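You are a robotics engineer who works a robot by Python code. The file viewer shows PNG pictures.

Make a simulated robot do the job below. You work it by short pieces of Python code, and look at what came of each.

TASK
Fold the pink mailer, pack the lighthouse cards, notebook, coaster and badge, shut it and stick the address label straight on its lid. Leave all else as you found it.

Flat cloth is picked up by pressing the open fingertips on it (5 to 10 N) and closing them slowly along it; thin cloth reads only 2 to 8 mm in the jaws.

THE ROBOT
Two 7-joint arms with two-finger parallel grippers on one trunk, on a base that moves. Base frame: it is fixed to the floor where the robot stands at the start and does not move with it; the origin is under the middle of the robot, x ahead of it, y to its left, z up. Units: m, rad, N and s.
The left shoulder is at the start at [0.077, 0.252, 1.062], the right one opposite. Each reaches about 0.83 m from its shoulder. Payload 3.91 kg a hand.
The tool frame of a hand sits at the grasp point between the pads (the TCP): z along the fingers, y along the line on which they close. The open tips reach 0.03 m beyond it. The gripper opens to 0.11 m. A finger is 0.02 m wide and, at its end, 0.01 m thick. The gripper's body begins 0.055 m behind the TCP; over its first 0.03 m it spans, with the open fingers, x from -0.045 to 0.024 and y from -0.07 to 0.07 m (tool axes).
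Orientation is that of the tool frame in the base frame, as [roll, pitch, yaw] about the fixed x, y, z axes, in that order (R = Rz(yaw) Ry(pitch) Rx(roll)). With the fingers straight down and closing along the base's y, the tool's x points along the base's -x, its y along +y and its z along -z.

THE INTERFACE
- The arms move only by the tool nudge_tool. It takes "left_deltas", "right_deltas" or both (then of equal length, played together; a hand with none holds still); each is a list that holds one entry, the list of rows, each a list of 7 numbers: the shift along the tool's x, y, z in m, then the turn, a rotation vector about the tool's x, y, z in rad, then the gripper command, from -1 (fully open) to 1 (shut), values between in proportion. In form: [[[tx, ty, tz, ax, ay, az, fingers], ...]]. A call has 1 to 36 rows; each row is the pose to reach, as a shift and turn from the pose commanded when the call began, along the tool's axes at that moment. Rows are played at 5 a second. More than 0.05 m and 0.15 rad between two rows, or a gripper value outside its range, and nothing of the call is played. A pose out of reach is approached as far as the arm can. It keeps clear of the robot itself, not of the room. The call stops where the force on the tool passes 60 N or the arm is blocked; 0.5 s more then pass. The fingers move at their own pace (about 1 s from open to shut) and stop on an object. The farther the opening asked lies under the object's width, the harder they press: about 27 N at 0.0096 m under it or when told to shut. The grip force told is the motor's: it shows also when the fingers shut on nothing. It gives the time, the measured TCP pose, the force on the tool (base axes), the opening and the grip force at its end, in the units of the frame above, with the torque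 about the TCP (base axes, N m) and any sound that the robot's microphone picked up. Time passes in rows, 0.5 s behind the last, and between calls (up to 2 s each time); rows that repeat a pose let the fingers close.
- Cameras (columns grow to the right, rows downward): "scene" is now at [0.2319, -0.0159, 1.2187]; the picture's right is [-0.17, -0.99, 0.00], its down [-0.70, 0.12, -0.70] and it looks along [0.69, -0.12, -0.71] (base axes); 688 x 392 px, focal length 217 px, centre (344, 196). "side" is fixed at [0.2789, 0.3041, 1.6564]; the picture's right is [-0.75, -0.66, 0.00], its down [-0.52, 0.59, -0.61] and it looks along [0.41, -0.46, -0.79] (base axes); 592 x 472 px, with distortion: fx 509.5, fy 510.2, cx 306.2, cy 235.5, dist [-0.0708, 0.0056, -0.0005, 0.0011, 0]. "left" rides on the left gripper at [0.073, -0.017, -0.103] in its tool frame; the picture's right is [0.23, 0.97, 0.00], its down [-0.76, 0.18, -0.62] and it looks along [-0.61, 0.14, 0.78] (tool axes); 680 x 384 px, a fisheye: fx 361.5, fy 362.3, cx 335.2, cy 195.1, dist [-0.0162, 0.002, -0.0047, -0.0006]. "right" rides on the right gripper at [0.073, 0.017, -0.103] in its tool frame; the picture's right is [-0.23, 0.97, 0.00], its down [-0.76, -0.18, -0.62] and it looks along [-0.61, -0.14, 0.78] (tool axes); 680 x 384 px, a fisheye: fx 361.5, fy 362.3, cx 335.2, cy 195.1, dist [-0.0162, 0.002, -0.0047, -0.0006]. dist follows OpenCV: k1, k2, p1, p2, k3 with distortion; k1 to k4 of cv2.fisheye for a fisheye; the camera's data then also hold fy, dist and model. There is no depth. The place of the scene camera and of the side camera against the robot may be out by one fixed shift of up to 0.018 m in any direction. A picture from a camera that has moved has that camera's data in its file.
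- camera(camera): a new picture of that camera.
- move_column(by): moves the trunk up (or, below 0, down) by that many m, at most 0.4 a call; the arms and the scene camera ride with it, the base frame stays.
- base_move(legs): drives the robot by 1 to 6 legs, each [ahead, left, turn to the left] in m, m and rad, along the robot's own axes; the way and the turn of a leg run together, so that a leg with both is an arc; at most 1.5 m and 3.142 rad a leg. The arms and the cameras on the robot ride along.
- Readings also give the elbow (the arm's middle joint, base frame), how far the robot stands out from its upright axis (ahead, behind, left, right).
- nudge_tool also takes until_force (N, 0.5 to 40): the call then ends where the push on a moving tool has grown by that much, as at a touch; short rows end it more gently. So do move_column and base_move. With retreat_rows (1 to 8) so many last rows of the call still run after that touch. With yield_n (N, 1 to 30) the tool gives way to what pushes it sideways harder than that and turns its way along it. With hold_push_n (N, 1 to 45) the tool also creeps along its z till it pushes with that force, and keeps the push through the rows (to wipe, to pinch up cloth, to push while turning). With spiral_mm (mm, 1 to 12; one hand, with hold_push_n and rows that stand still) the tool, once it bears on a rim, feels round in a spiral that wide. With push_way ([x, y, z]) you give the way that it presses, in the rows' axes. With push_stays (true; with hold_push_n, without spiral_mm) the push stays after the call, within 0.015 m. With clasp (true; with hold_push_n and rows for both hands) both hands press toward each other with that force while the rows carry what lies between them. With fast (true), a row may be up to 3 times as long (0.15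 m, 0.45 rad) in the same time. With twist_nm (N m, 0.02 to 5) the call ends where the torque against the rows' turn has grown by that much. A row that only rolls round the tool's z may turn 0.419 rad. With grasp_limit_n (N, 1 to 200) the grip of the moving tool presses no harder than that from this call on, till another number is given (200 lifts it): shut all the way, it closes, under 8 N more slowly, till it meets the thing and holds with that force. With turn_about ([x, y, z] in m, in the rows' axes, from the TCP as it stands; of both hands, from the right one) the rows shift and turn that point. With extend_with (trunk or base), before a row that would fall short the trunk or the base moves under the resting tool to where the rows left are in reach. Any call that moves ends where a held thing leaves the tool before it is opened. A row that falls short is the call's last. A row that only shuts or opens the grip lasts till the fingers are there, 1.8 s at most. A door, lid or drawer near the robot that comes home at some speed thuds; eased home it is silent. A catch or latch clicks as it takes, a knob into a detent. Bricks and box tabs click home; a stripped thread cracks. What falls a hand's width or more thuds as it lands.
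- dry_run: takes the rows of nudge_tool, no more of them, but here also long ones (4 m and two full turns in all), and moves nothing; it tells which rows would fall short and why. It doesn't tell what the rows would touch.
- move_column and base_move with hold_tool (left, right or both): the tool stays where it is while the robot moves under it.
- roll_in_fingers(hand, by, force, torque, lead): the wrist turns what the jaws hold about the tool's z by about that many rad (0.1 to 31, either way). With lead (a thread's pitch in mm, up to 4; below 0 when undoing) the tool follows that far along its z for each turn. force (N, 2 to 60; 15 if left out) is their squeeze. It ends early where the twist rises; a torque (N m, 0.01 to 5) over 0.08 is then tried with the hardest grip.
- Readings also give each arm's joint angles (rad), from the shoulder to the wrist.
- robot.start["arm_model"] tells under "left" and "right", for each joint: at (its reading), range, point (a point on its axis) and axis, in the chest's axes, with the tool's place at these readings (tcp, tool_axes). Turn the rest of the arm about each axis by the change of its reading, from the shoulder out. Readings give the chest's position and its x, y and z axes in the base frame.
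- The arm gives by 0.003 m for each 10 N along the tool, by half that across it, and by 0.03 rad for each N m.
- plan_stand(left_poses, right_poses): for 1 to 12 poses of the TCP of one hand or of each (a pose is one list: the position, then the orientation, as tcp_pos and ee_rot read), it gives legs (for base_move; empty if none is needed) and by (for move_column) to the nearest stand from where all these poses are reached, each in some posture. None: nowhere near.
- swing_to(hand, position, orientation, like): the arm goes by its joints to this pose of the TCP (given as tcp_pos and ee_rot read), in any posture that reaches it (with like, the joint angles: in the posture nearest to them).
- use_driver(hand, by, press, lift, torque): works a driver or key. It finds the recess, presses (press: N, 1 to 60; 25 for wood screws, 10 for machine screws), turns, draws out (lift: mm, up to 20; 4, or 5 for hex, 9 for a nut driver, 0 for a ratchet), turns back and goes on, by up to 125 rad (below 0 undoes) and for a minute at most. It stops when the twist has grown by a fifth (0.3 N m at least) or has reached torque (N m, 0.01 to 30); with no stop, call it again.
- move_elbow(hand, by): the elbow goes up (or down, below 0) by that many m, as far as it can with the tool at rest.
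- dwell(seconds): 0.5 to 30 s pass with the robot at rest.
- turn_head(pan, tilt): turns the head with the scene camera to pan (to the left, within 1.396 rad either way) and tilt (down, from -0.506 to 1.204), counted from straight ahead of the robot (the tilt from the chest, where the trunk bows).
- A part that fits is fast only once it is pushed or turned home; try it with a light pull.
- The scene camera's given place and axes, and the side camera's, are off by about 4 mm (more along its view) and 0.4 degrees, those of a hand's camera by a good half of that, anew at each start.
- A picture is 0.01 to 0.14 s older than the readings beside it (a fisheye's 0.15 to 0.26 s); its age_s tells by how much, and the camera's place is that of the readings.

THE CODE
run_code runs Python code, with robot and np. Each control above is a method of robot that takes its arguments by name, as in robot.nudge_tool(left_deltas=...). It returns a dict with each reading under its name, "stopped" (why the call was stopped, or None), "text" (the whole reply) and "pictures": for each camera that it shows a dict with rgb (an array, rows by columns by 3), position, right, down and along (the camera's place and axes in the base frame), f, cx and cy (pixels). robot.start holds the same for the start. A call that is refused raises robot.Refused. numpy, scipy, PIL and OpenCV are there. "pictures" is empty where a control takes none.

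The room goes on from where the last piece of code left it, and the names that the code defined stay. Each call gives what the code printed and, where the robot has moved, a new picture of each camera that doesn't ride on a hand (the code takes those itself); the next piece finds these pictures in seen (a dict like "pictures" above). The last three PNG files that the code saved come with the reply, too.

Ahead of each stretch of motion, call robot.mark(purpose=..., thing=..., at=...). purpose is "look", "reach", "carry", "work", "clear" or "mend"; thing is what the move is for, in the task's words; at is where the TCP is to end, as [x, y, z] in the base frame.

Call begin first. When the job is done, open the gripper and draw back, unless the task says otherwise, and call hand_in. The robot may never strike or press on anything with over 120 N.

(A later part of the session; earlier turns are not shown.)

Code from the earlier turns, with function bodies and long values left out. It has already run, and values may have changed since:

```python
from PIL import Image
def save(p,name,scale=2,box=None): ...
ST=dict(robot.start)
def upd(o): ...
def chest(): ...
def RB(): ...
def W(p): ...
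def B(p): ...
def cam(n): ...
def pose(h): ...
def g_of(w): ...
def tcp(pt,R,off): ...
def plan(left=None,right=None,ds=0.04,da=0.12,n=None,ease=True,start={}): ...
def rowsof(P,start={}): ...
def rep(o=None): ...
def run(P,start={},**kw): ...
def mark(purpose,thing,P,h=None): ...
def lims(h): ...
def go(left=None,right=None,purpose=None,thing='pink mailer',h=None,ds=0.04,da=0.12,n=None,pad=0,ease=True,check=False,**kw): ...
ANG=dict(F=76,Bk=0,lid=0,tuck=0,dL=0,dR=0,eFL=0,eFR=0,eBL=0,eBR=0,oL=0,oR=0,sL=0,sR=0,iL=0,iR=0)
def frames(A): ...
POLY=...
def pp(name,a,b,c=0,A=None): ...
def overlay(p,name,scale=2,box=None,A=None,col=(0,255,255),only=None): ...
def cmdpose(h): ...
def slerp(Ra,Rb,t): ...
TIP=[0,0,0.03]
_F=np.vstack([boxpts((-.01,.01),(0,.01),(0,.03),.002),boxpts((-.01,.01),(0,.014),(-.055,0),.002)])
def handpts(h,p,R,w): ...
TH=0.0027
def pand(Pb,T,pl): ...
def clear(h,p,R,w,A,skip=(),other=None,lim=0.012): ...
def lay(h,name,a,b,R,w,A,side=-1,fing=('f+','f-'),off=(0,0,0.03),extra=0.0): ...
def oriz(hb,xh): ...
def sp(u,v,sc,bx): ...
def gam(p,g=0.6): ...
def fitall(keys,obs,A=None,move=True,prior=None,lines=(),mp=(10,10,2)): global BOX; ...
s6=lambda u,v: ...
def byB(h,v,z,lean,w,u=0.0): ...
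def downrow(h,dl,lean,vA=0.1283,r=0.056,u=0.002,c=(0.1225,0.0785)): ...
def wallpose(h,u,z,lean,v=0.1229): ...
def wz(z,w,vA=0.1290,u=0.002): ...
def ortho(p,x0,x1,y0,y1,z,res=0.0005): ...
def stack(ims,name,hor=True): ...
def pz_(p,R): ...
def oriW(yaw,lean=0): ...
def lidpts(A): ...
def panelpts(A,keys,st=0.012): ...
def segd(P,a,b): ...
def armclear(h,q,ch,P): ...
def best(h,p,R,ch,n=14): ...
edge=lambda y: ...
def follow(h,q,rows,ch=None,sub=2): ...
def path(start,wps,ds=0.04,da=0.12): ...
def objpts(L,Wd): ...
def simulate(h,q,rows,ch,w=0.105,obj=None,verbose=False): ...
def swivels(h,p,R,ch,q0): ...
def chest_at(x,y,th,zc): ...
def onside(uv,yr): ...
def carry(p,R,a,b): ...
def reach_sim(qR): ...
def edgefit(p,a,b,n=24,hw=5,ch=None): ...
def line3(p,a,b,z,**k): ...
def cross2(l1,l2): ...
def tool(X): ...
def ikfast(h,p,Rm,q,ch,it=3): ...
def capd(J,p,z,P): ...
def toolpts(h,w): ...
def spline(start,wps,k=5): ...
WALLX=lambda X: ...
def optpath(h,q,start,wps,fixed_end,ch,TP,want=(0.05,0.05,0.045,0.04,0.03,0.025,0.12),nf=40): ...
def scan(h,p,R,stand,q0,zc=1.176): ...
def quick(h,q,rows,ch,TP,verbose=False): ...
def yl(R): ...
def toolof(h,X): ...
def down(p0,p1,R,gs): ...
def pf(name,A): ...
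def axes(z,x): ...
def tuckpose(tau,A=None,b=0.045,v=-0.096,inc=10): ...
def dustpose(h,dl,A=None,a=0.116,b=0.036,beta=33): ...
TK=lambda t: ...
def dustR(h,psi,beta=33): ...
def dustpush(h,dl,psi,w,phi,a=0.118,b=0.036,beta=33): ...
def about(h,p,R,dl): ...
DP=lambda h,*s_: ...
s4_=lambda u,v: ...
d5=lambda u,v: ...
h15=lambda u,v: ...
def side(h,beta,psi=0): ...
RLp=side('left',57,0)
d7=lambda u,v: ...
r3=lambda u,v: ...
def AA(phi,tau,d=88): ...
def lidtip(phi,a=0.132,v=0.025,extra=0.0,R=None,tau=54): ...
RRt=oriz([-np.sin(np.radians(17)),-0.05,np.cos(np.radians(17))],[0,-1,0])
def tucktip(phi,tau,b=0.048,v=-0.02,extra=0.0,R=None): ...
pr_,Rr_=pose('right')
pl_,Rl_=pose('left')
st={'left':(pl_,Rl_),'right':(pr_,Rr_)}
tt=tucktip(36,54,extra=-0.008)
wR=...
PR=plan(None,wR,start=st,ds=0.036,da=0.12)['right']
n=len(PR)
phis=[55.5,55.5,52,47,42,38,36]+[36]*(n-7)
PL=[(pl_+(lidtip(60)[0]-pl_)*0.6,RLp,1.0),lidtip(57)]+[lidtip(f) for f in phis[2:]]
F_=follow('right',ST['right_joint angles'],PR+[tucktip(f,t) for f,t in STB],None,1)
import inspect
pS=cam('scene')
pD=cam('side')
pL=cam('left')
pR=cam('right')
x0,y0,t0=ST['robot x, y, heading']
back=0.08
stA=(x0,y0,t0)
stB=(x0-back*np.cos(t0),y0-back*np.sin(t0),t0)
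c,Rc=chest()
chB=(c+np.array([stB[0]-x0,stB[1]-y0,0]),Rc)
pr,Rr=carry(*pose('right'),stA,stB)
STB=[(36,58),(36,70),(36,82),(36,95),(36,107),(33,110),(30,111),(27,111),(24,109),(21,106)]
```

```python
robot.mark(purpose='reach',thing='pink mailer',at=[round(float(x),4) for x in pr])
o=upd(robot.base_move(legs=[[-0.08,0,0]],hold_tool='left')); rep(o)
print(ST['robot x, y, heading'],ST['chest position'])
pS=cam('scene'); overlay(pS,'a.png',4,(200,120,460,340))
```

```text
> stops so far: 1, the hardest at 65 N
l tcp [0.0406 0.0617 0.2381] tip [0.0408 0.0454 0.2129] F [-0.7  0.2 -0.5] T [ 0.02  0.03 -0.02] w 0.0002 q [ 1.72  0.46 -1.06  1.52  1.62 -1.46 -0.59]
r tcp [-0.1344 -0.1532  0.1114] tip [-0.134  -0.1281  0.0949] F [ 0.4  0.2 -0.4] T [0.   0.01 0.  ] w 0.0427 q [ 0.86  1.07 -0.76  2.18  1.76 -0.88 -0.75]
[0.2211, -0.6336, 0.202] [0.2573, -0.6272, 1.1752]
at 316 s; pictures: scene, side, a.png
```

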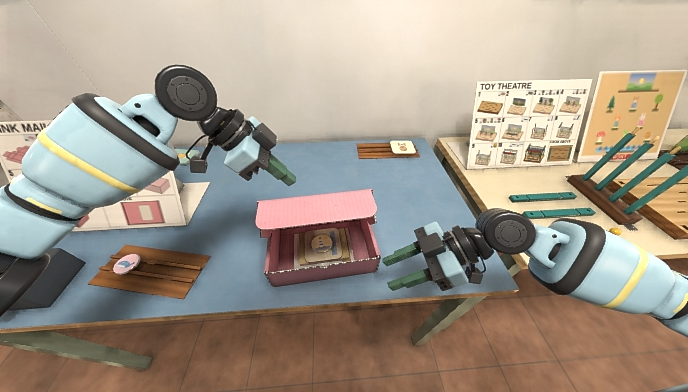

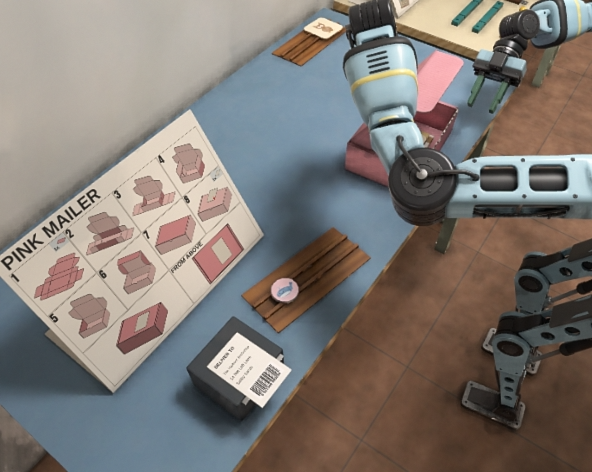

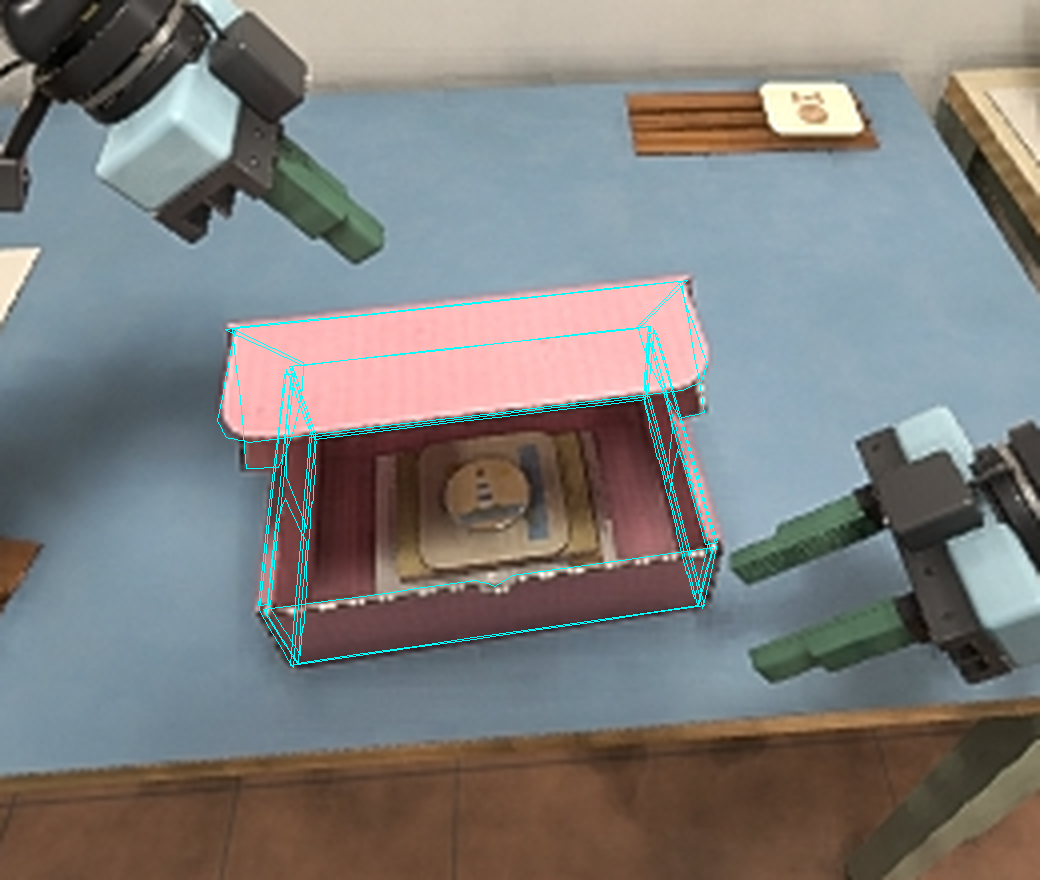

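```python
RRt=side('right',60,30)
phis=[55,52,49,46,43,40,38,36]
Lw=[lidtip(55,extra=0.012)]+[lidtip(p) for p in phis]
p0,R0=pose('right')
t_=tucktip(36,54,extra=0.012)
Rw=[(tcp(W([-0.150,-0.125,0.150]),slerp(R0,RRt,0.4),TIP),slerp(R0,RRt,0.4),g_of(0.02)),
    (tcp(W([-0.135,-0.090,0.190]),slerp(R0,RRt,0.75),TIP),slerp(R0,RRt,0.75),1.0),
    (tcp(W([-0.112,-0.040,0.190]),RRt,TIP),RRt,1.0),t_]
P=go(left=Lw,right=Rw,check=True,ds=0.02,da=0.08)
def phi_of(p,R):
    for ph in np.arange(56,-2,-0.5):
        A=AA(ph,54); H=handpts('left',p,R,0); Pb=np.vstack([H['f+'],H['f-']]); _,L,d=pand(Pb,frames(A)['lid'],POLY['lid']); z=L[d<=1e-4,2]
        if len(z)==0 or z.max()<-TH+0.0005: return ph
for l,r in zip(P['left'],P['right']):
    ph=phi_of(l[0],l[1]); A=AA(ph,54); w=(1-r[2])*0.055
    print(ph,B(l[0]+l[1].apply(TIP)),B(r[0]+r[1].apply(TIP)),round(w,3),clear('right',r[0],r[1],w,A,other=('left',l[0],l[1],0)),clear('left',l[0],l[1],0,A,skip=(('f','lid'),)))
```

```text
12 rows
every row is in reach
56.0 [0.0367 0.0424 0.2088] [-0.1376 -0.1273  0.1076] 0.038 {} {}
56.0 [0.032  0.0391 0.2041] [-0.1419 -0.1264  0.1223] 0.032 {} {}
56.0 [0.0268 0.0353 0.1988] [-0.1467 -0.1255  0.1389] 0.025 {} {}
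55.0 [0.021  0.0312 0.193 ] [-0.148  -0.1203  0.1552] 0.017 {} {}
51.5 [0.015  0.0268 0.1868] [-0.1425 -0.1076  0.1697] 0.01 {} {}
52.5 [0.0173 0.025  0.1877] [-0.1369 -0.0945  0.1847] 0.003 {} {}
53.5 [0.019  0.025  0.1892] [-0.1292 -0.0775  0.19  ] 0.0 {} {}
49.0 [0.0109 0.025  0.1839] [-0.1206 -0.0587  0.19  ] 0.0 {} {}
45.5 [0.0037 0.025  0.1784] [-0.1124 -0.041   0.19  ] 0.0 {'f-/tuck': 10} {}
42.0 [-0.0026  0.025   0.1728] [-0.106  -0.0312  0.1758] 0.0 {'f+/tuck': 5, 'f-/tuck': 0} {}
38.5 [-0.008   0.025   0.1676] [-0.1002 -0.0228  0.1623] 0.0 {'f+/tuck': 0, 'f-/tuck': 0} {}
36.0 [-0.0124  0.025   0.1628] [-0.0953 -0.0156  0.1506] 0.0 {'f+/tuck': 0, 'f-/tuck': 0} {}
at 316 s; pictures: scene, side
```

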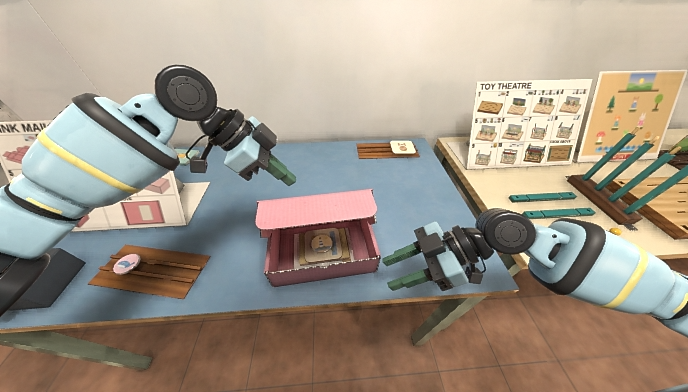

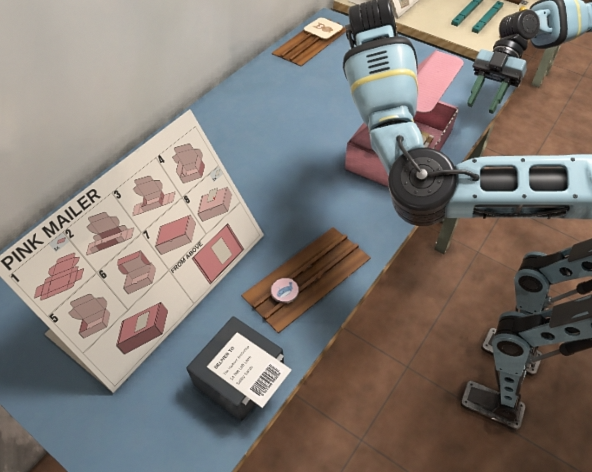

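```python
Lw=[lidtip(p) for p in [55,52,49,46,43,40,38,36]]
t_=tucktip(36,54,extra=-0.006)
Rw=[(tcp(W([-0.150,-0.125,0.150]),slerp(R0,RRt,0.4),TIP),slerp(R0,RRt,0.4),g_of(0.02)),
    (tcp(W([-0.135,-0.090,0.190]),slerp(R0,RRt,0.75),TIP),slerp(R0,RRt,0.75),1.0),
    (tcp(W([-0.115,-0.040,0.192]),RRt,TIP),RRt,1.0),t_]
P=plan(Lw,Rw,0.02,0.08,n=13,start={k:cmdpose(k) for k in('left','right')})
ok=True
for l,r in zip(P['left'],P['right']):
    ph=phi_of(l[0],l[1]); A=AA(ph,54); w=(1-r[2])*0.055
    c=clear('right',r[0],r[1],w,A,other=('left',l[0],l[1],0)); ok&=all(v>=4 for v in c.values())
    print(ph,B(l[0]+l[1].apply(TIP)),B(r[0]+r[1].apply(TIP)),round(w,3),c)
if ok:
    go(left=Lw,right=Rw,n=13,ds=0.02,da=0.08,purpose='work',thing='pink mailer',h='left')
    pS=cam('scene'); overlay(pS,'a.png',4,(200,120,460,340),A=AA(36,54))
    pL=cam('left'); pR=cam('right'); stack([Image.fromarray(gam(pL)['rgb']),Image.fromarray(gam(pR)['rgb'])],'c.png',hor=False)
```

```text
56.0 [0.0384 0.0427 0.21  ] [-0.1371 -0.1274  0.1059] 0.038 {}
56.0 [0.0355 0.0396 0.2067] [-0.1408 -0.1266  0.1185] 0.033 {}
56.0 [0.0324 0.0361 0.203 ] [-0.1449 -0.1258  0.1326] 0.027 {}
56.0 [0.029  0.0323 0.199 ] [-0.1494 -0.1251  0.148 ] 0.021 {}
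56.0 [0.0253 0.0283 0.1948] [-0.1458 -0.1153  0.1609] 0.015 {}
54.5 [0.0211 0.025  0.1905] [-0.141  -0.104   0.1738] 0.008 {}
51.5 [0.015  0.025  0.1867] [-0.1361 -0.0927  0.1869] 0.002 {}
48.5 [0.0092 0.025  0.1826] [-0.1298 -0.077   0.1905] 0.0 {}
45.5 [0.0037 0.025  0.1784] [-0.1232 -0.0607  0.1911] 0.0 {}
42.5 [-0.0012  0.025   0.1742] [-0.1171 -0.0453  0.1918] 0.0 {}
40.0 [-0.0055  0.025   0.1701] [-0.1112 -0.0334  0.1854] 0.0 {}
38.0 [-0.0092  0.025   0.1663] [-0.1056 -0.0239  0.176 ] 0.0 {'f-/tuck': 12}
36.0 [-0.0124  0.025   0.1628] [-0.1008 -0.0156  0.1678] 0.0 {'f+/tuck': 10, 'f-/tuck': 8}
  > left joints allow a turn about the tool's z of: [2.443, -3.491]
  > right joints allow a turn about the tool's z of: [2.793, -3.665]
  > stops so far: 1, the hardest at 65 N
l tcp [-0.0124  0.0391  0.1895] tip [-0.0121  0.0228  0.1644] F [-0.2 -0.8  2.6] T [-0.04  0.04 -0.01] w 0.0002 q [ 1.59  0.51 -1.1   1.74  1.52 -1.37 -0.45]
r tcp [-0.1091 -0.0264  0.1947] tip [-0.1016 -0.0135  0.1687] F [ 0.9 -0.4  0.8] T [-0.01  0.01  0.01] w 0.0003 q [ 1.47  0.5  -1.06  2.26  1.08 -1.58  0.5 ]
at 319 s; pictures: scene, side, a.png, c.png
```

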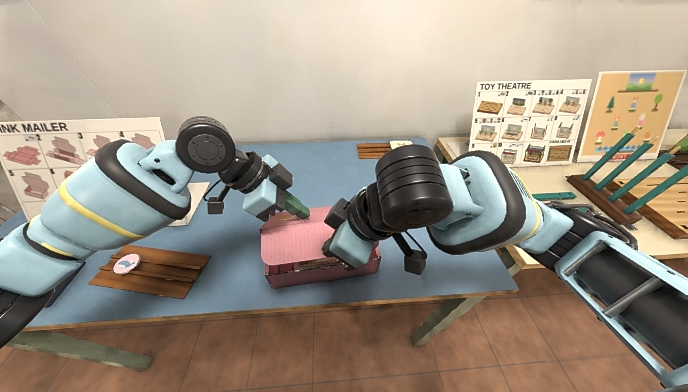

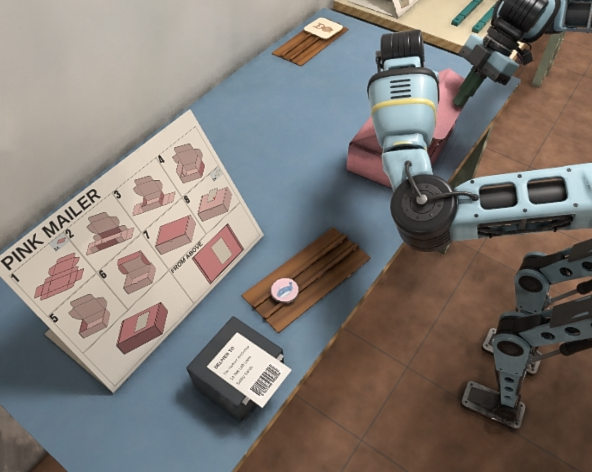

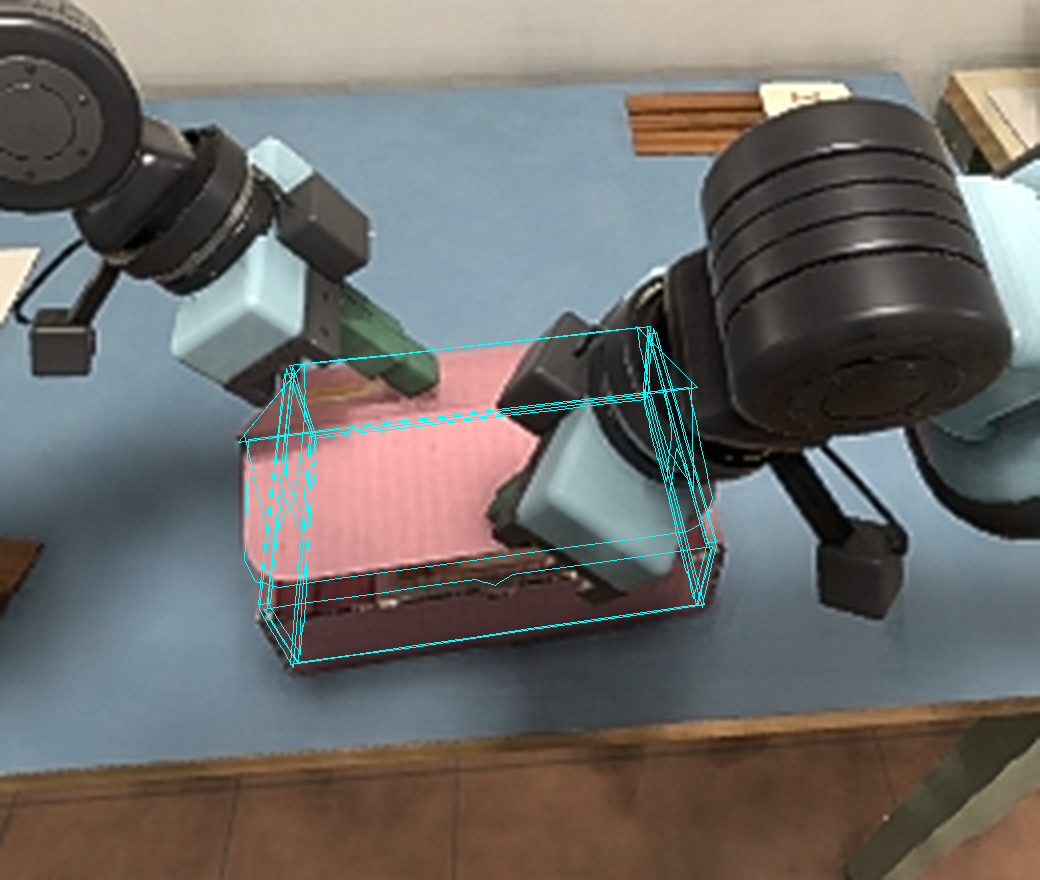

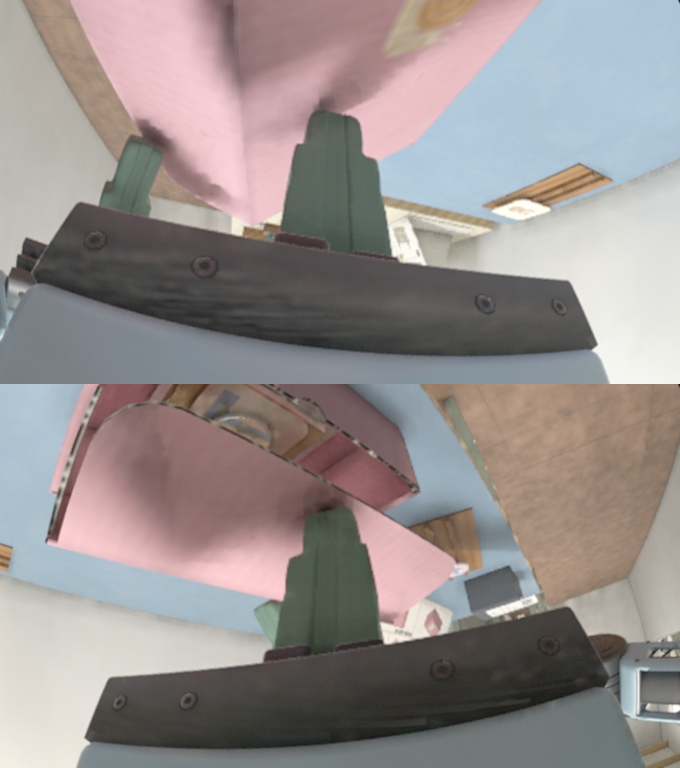

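```python
save(gam(pR,0.7),'a.png',3,(30,0,500,260)); overlay(gam(pR,0.7),'b.png',3,(30,0,500,260),A=AA(36.5,53),only=['F','tuck','oL','oR','lid'])
save(gam(pS,0.7),'c.png',8,(250,200,390,295))
```

```text
at 319 s; pictures: a.png, b.png, c.png
```

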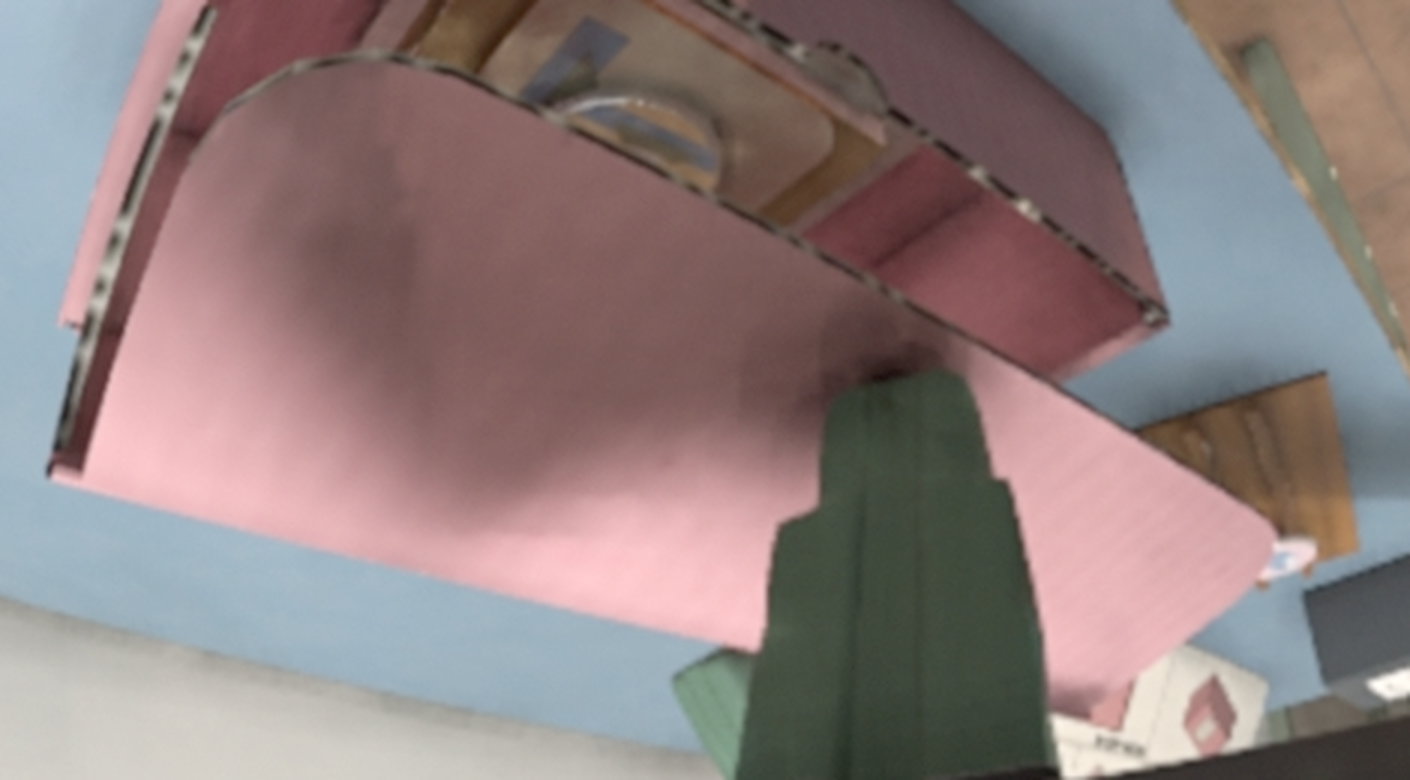

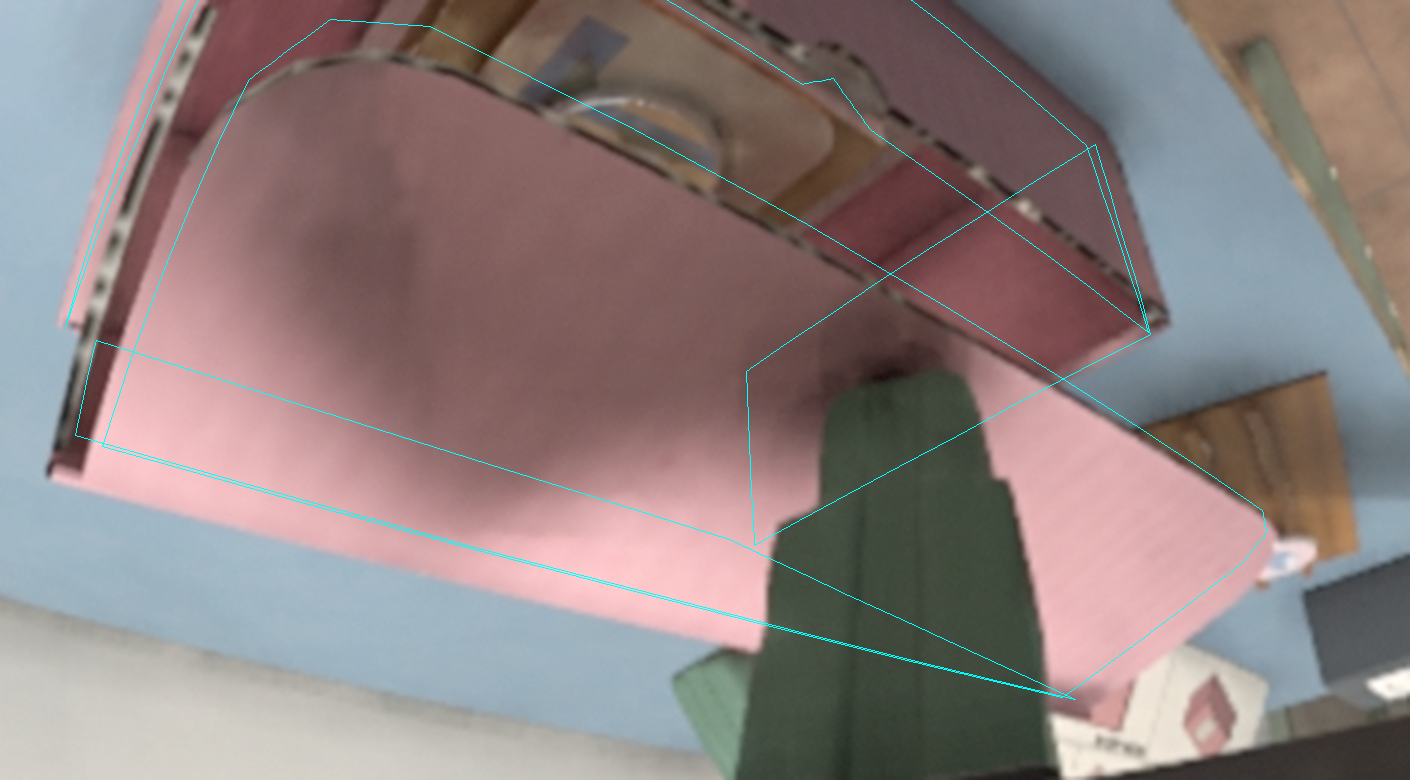

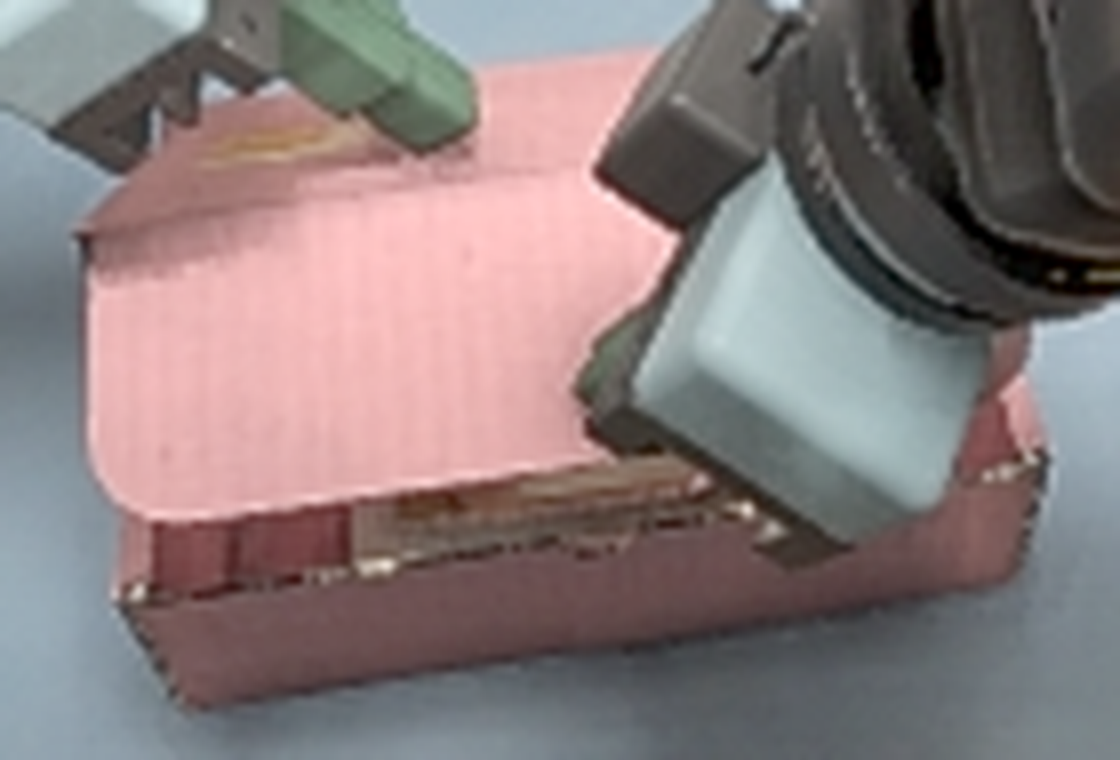

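```python
print(POLY['F']); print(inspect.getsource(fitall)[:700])
r3=lambda u,v:sp(u,v,3,(30,0)); s8=lambda u,v:sp(u,v,8,(250,200))
hF=min(p[0] for p in POLY['F']); vF=max(p[1] for p in POLY['F'])
obs=[(pR,('lid',0.1645,-0.1145,-TH),r3(50,476)),(pR,('F',hF,vF,-TH),r3(1168,318)),(pR,('F',0,vF,-TH),r3(1102,125)),
     (pS,('F',0.002,vF,-TH),s8(190,708)),(pS,('F',hF,vF,-TH),s8(116,602)),(pS,('F',hF,-vF,-TH),s8(1046,455)),(pS,('F',0.002,-vF,-TH),s8(1014,580)),(pS,('lid',0.1645,0.1145,-TH),s8(76,234))]
lines=[(pR,('tuck',0.072,-0.09,-TH/2),('tuck',0.072,0.09,-TH/2),r3(*uv)) for uv in[(500,96),(700,195),(1000,352)]]+\
      [(pR,('F',hF,-0.09,-TH/2),('F',hF,0.09,-TH/2),r3(*uv)) for uv in[(760,30),(1050,222)]]+\
      [(pS,('tuck',0.072,-0.09,-TH/2),('tuck',0.072,0.09,-TH/2),s8(*uv)) for uv in[(200,521),(560,465)]]
an,Bn=fitall(['lid','tuck','F','Bk'],obs,AA(36.5,53),prior={'F':(88,1.5),'Bk':(87,1.5)},lines=lines); print(Bn)
```

```text
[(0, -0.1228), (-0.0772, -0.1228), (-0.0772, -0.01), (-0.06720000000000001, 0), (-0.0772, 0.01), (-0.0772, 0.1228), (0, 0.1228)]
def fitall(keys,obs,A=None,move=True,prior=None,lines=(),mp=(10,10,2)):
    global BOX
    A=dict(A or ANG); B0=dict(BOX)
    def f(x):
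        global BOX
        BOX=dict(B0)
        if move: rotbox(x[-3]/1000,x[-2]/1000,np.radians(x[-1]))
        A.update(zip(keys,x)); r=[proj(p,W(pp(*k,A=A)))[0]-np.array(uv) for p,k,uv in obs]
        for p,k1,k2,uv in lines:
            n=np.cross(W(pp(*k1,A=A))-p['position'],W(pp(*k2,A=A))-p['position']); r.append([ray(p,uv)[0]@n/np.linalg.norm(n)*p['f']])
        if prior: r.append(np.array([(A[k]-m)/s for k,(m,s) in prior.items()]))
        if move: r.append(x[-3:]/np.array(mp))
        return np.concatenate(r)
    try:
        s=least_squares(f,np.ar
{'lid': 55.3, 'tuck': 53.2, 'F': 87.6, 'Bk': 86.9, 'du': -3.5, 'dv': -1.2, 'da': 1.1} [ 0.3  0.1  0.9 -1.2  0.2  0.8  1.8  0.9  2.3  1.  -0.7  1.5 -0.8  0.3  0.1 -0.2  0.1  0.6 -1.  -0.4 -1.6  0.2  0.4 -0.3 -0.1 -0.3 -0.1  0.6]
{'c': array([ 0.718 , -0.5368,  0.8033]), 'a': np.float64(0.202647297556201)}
at 319 s; pictures: none, as the robot has not moved
```

```python
BOX=Bn; ANG.update(an); RLp=side('left',57,0); RRt=side('right',60,30)
STB1=[(37.5,55),(37,64),(36.5,73),(36,82),(35.5,91),(35,99),(34,105),(32.5,108),(31,109)]
# keep the left fingertip on the lid point that it touches now
pl,Rl=pose('left'); H=handpts('left',pl,Rl,0); Pb=np.vstack([H['f+'],H['f-']]); d,L,_=pand(Pb,frames(ANG)['lid'],POLY['lid']); print(L[np.argmin(d)],d.min())
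tipL=np.linalg.inv(frames(ANG)['lid'])@np.r_[B(pl+Rl.apply(TIP)),1]; print(tipL)
aL=0.131
Lw=[lidtip(ph,a=aL,v=0.023,R=Rl,tau=ta,extra=0.001) for ph,ta in STB1]; Rw=[tucktip(ph,ta,b=0.05,R=RRt,extra=0.001) for ph,ta in STB1]
for l,r in zip(Lw,Rw): print(B(l[0]+l[1].apply(TIP)),B(r[0]+r[1].apply(TIP)))
```

```text
[ 0.1346  0.0325 -0.0022] 0.0
[ 0.13    0.0242 -0.0126  1.    ]
[-0.0097  0.023   0.164 ] [-0.098  -0.0156  0.1644]
[-0.0105  0.023   0.1631] [-0.0962 -0.0156  0.1546]
[-0.0113  0.023   0.1623] [-0.0928 -0.0156  0.1453]
[-0.0121  0.023   0.1614] [-0.088  -0.0156  0.1369]
[-0.0128  0.023   0.1604] [-0.0831 -0.0156  0.1304]
[-0.0136  0.023   0.1595] [-0.0787 -0.0156  0.1256]
[-0.0151  0.023   0.1577] [-0.0755 -0.0156  0.1206]
[-0.0173  0.023   0.1548] [-0.0747 -0.0156  0.1157]
[-0.0194  0.023   0.1519] [-0.0751 -0.0156  0.1114]
at 319 s; pictures: none, as the robot has not moved
```

```python
P={'left':[(l[0],l[1],1.0) for l in Lw],'right':[(r[0],r[1],1.0) for r in Rw]}
mark('work','pink mailer',P,'right')
run(P,{k:cmdpose(k) for k in('left','right')})
pS=cam('scene'); overlay(gam(pS,0.7),'a.png',6,(230,170,420,310),A=AA(31,109),only=['F','tuck','lid'])
pL=cam('left'); pR=cam('right'); overlay(gam(pR,0.7),'b.png',2,None,A=AA(31,109),only=['F','tuck','lid'])
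```

```text
> left joints allow a turn about the tool's z of: [2.443, -3.665]
  > right joints allow a turn about the tool's z of: [3.142, -4.538]
  > stops so far: 1, the hardest at 65 N
l tcp [-0.0198  0.0401  0.1775] tip [-0.0198  0.0237  0.1523] F [ 0.9 -1.3  1.1] T [-0.06 -0.02  0.02] w 0.0002 q [ 1.56  0.52 -1.11  1.79  1.49 -1.35 -0.43]
r tcp [-0.0811 -0.0287  0.1383] tip [-0.0736 -0.0155  0.1124] F [-2.   0.3  2. ] T [0.05 0.04 0.01] w 0.0003 q [ 1.37  0.54 -1.11  2.16  1.   -1.44  0.35]
at 322 s; pictures: scene, side, a.png, b.png
```

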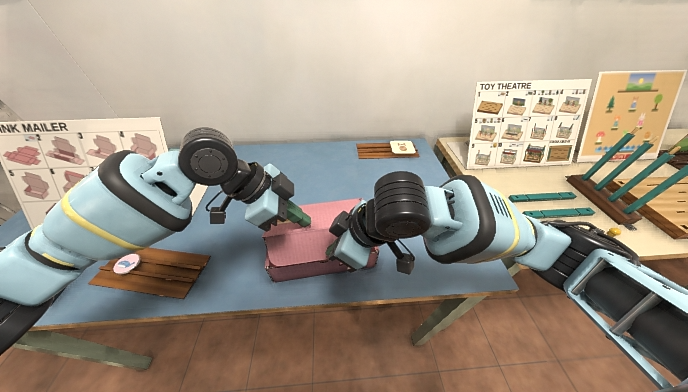

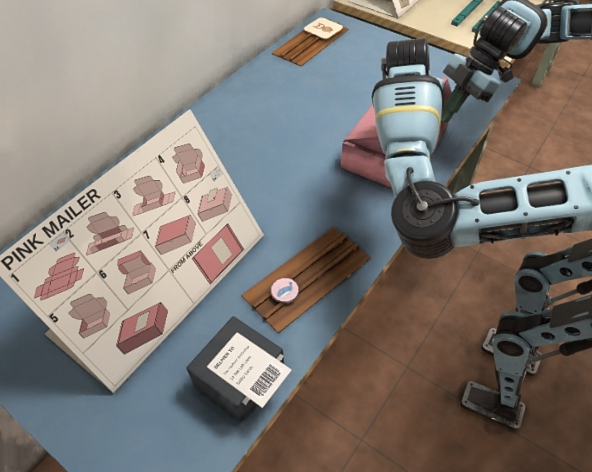

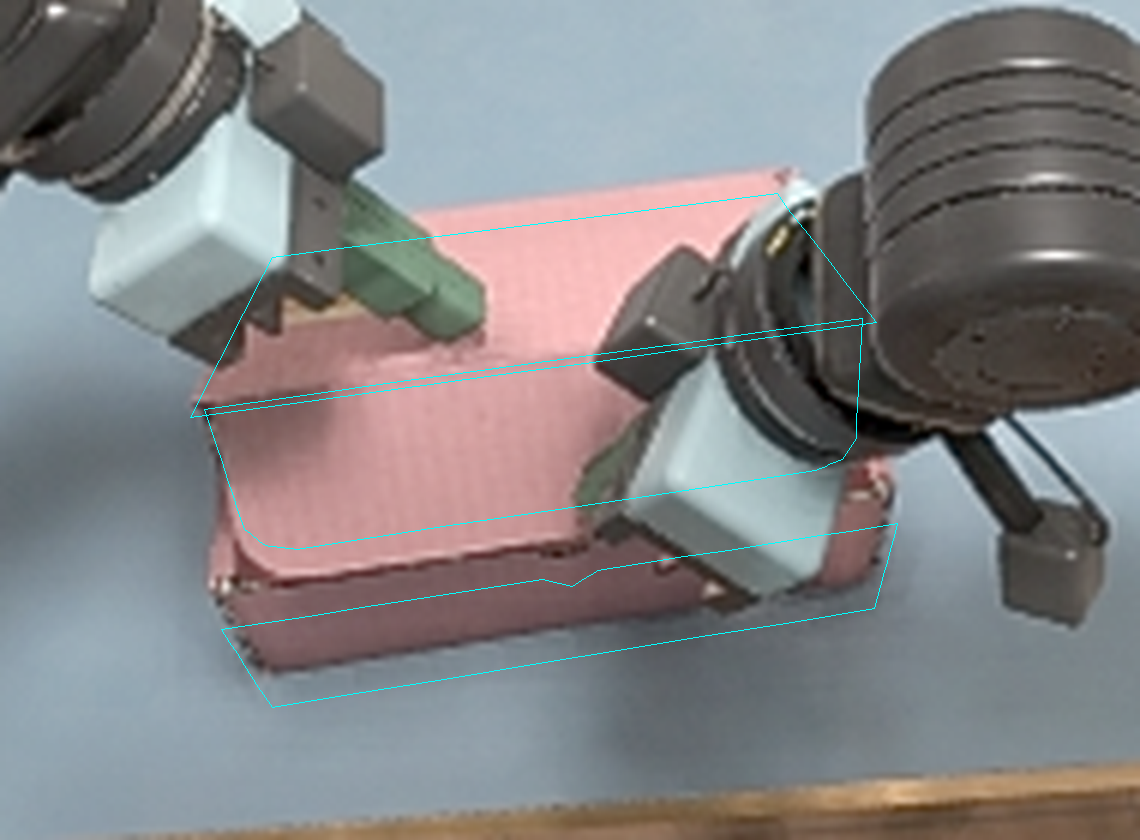

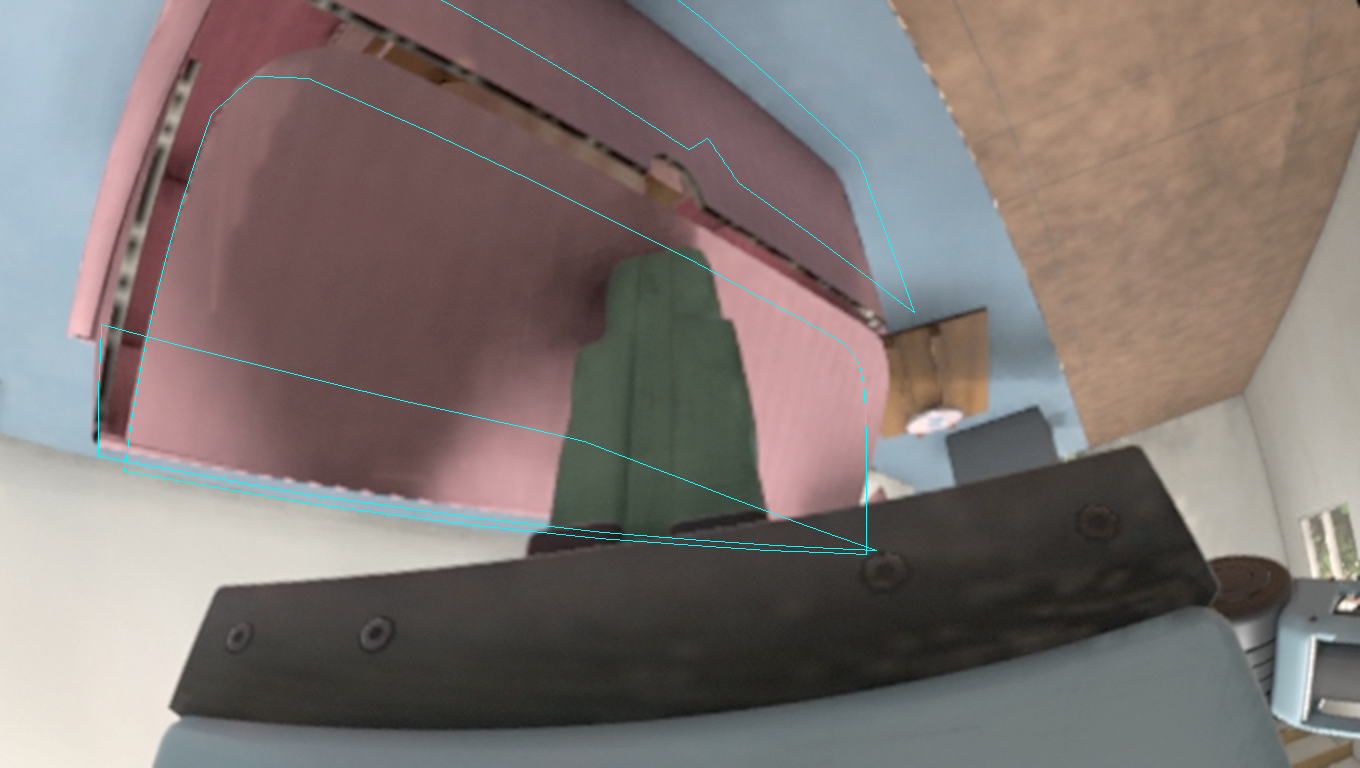

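```python
save(gam(pR,0.6),'a.png',4,(110,0,460,200)); save(gam(pS,0.7),'c.png',8,(250,190,390,295))
save(gam(pL,0.7),'b.png',2)
```

```text
at 322 s; pictures: a.png, c.png, b.png
```

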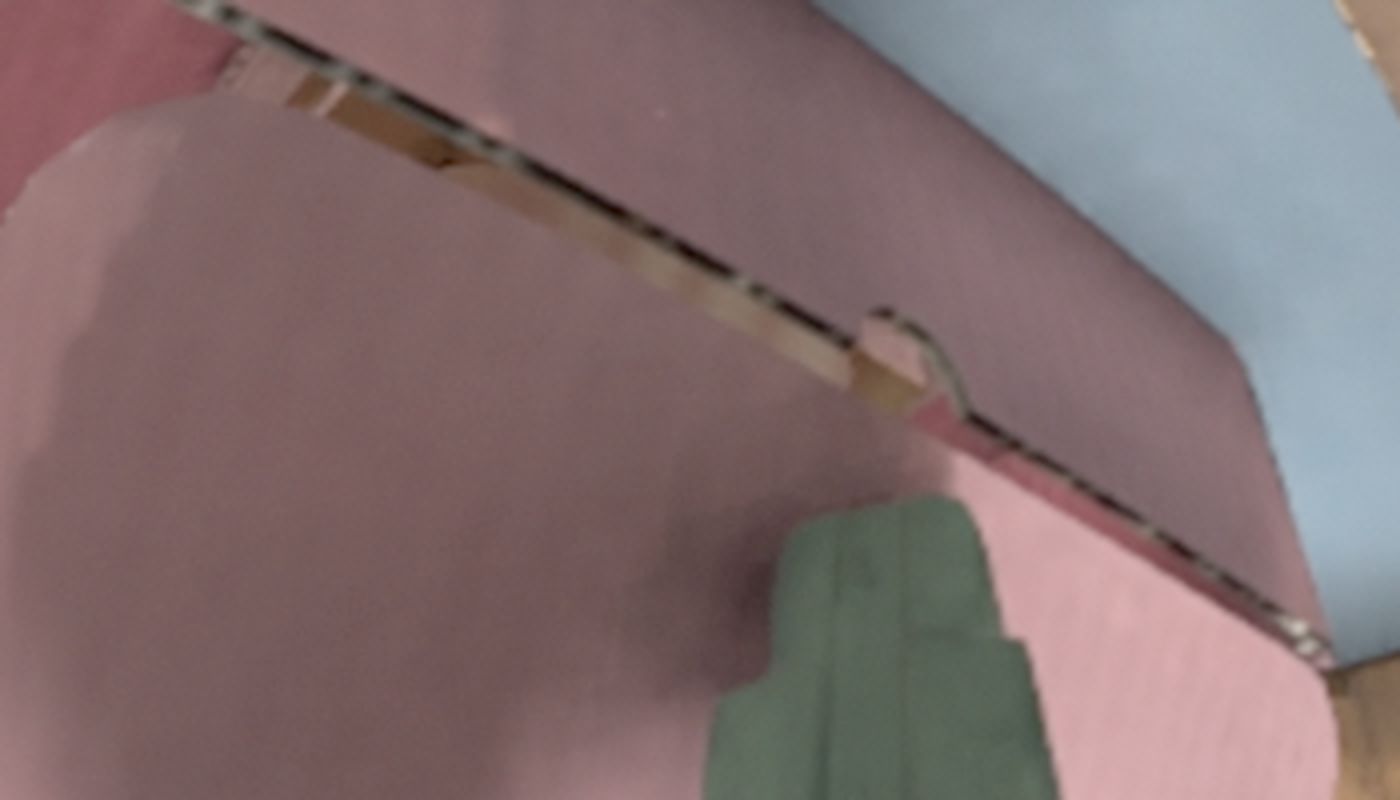

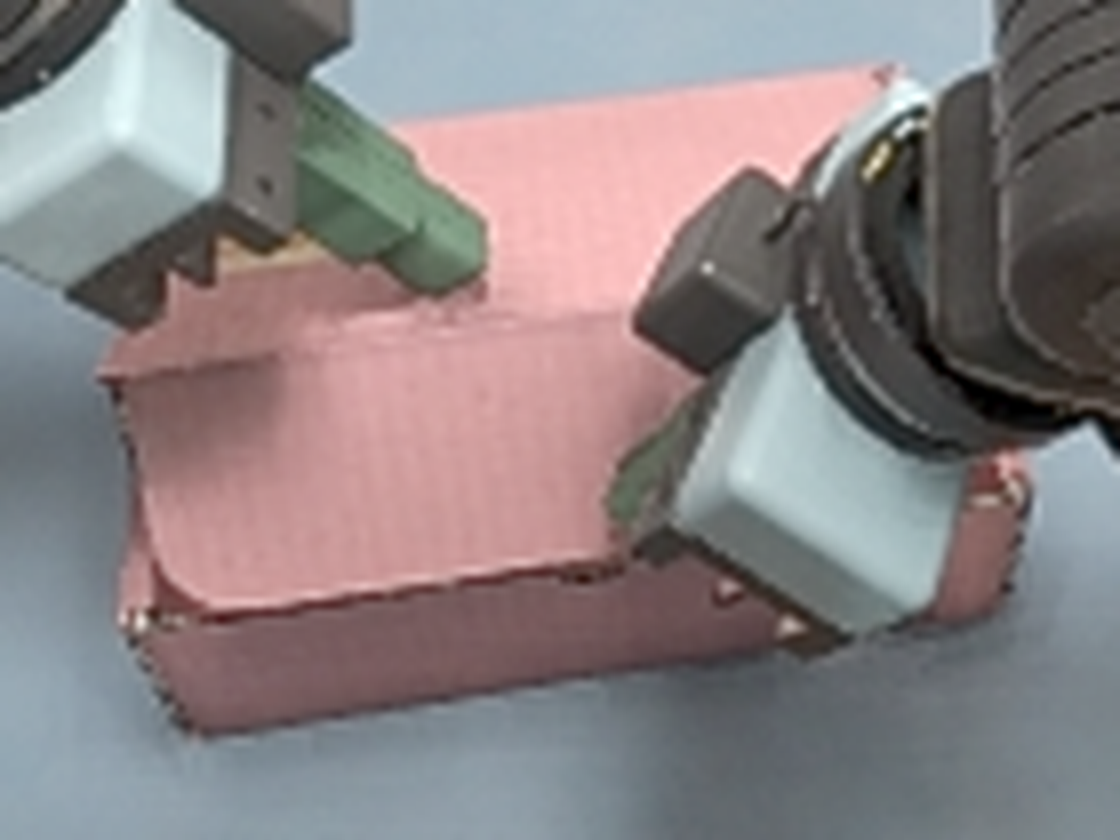

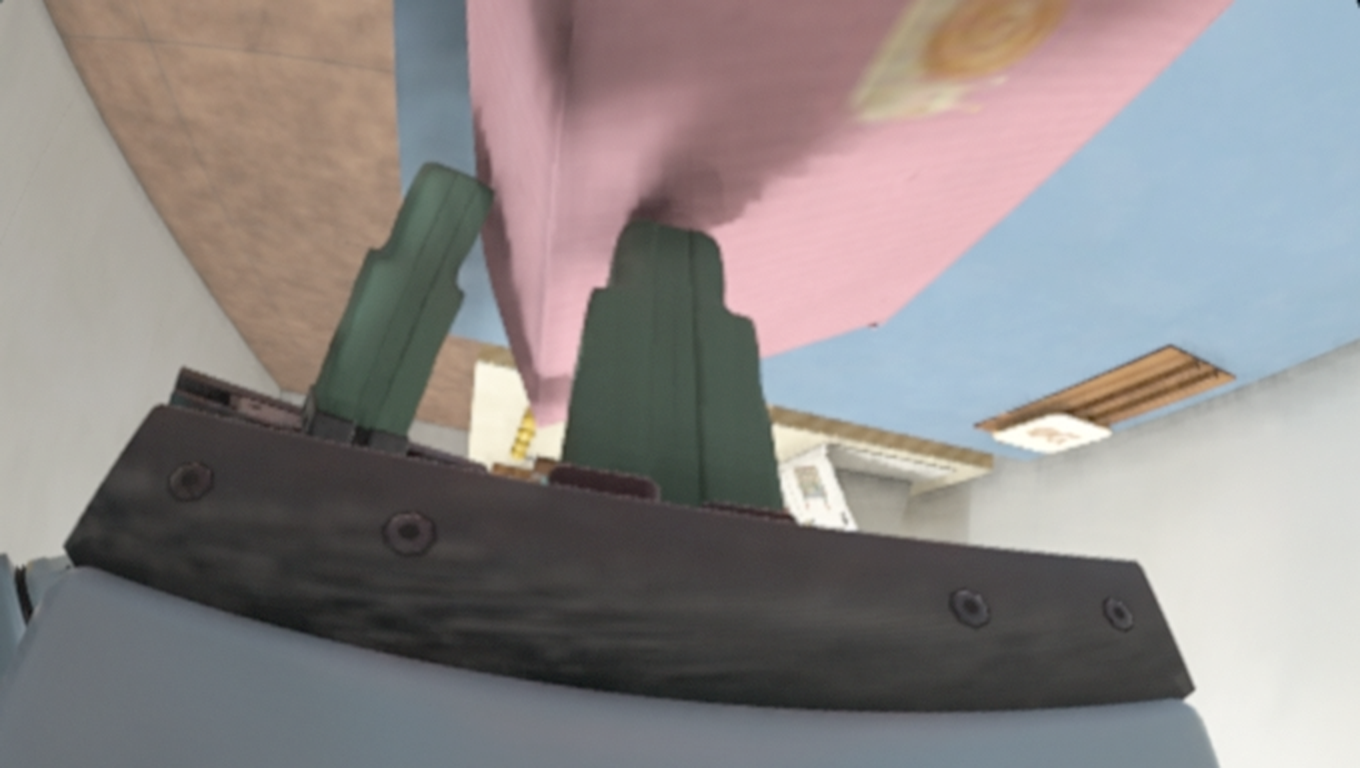

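```python
r4=lambda u,v:sp(u,v,4,(110,0)); s8=lambda u,v:sp(u,v,8,(250,190)); r2=lambda u,v:sp(u,v,2,(0,0))
obs=[(pR,('lid',0.1645,-0.1145,-TH),r2(95,440)),(pR,('F',hF,vF,-TH),r4(1334,648)),(pR,('F',0,vF,-TH),r4(1236,346)),(pR,('F',hF+0.01,0,-TH/2),r4(895,316)),
     (pS,('F',0.002,vF,-TH),s8(192,738)),(pS,('F',hF,vF,-TH),s8(122,628)),(pS,('F',hF,-vF,-TH),s8(1032,486)),(pS,('lid',0.1645,0.1145,-TH),s8(98,376)),
     (pL,('lid',0.0,-0.1145,-TH),r2(876,325))]
lines=[(pR,('tuck',0.072,-0.09,-TH),('tuck',0.072,0.09,-TH),r4(*uv)) for uv in[(330,122),(560,234),(840,386),(1150,559)]]+\
      [(pR,('F',hF,-0.09,-TH/2),('F',hF,0.09,-TH/2),r4(*uv)) for uv in[(260,32),(620,212),(1150,530)]]+\
      [(pS,('tuck',0.072,-0.09,-TH),('tuck',0.072,0.09,-TH),s8(*uv)) for uv in[(250,609),(520,569)]]
an,Bn=fitall(['lid','tuck','F','Bk'],obs,AA(30,95),prior={'F':(88,1.5),'Bk':(87,1.5)},lines=lines,mp=(40,20,4)); print(Bn)
BOX=Bn; ANG.update(an)
print('phi',180-ANG['Bk']-ANG['lid'],'tuck tip outer',pp('tuck',0.072,0,-TH),'front top inner',pp('F',hF,0,0)); rep()
```

```text
{'lid': 62.3, 'tuck': 95.4, 'F': 88.4, 'Bk': 89.5, 'du': 13.1, 'dv': -0.9, 'da': -0.2} [-0.1  0.2 -0.2 -0.1 -1.  -2.3  0.7  1.9  2.1  1.5  2.4  1.2 -0.4  2.1  0.7  0.9  1.5 -1.6  0.9  0.2  0.2 -1.8  0.7 -0.6 -0.5 -0.3 -0.4  0.2  1.7  0.3 -0.
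 -0. ]
{'c': array([ 0.731 , -0.535 ,  0.8033]), 'a': np.float64(0.1993120395941497)}
phi 28.247636285425443 tuck tip outer [-0.0891  0.      0.0874] front top inner [-0.0844  0.      0.0759]
  > left joints allow a turn about the tool's z of: [2.443, -3.665]
  > right joints allow a turn about the tool's z of: [3.142, -4.538]
  > stops so far: 1, the hardest at 65 N
l tcp [-0.0331  0.0408  0.1775] tip [-0.033   0.0245  0.1523] F [ 0.9 -1.3  1.1] T [-0.06 -0.02  0.02] w 0.0002 q [ 1.56  0.52 -1.11  1.79  1.49 -1.35 -0.43]
r tcp [-0.0941 -0.0281  0.1383] tip [-0.0867 -0.015   0.1124] F [-2.   0.3  2. ] T [0.05 0.04 0.01] w 0.0003 q [ 1.37  0.54 -1.11  2.16  1.   -1.44  0.35]
at 322 s; pictures: none, as the robot has not moved
```

```python
pr,Rr=cmdpose('right'); pl,Rl=cmdpose('left')
d=lambda *v: RB().apply(np.array(v,float))
P={'left':[(pl+d(0,0,-0.0005),Rl,1.0)]*4,'right':[(pr+d(*v),Rr,1.0) for v in[(0.001,0,0.002),(0.005,0,0.003),(0.009,0,0.003),(0.012,0,0.0025)]]}
mark('work','pink mailer',P,'right')
run(P,{'left':(pl,Rl),'right':(pr,Rr)})
pS=cam('scene'); overlay(gam(pS,0.7),'a.png',8,(250,190,390,295),A=dict(ANG,tuck=107),only=['F','tuck','lid'])
pL=cam('left'); pR=cam('right'); overlay(gam(pR,0.6),'b.png',3,(30,0,500,280),A=dict(ANG,tuck=107),only=['F','tuck','lid']); save(gam(pL,0.7),'c.png',2)
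```

```text
> left joints allow a turn about the tool's z of: [2.443, -3.665]
  > right joints allow a turn about the tool's z of: [3.142, -4.363]
  > stops so far: 1, the hardest at 65 N
l tcp [-0.0307  0.0399  0.1762] tip [-0.0305  0.0236  0.151 ] F [2.8 0.3 2. ] T [ 0.03 -0.12  0.02] w 0.0002 q [ 1.57  0.52 -1.11  1.79  1.49 -1.35 -0.43]
r tcp [-0.0835 -0.0297  0.1389] tip [-0.0762 -0.0166  0.1129] F [-3.6 -0.7 -0.3] T [-0.02  0.05  0.06] w 0.0003 q [ 1.38  0.54 -1.1   2.12  1.02 -1.44  0.32]
at 323 s; pictures: scene, side, a.png, b.png, c.png
```

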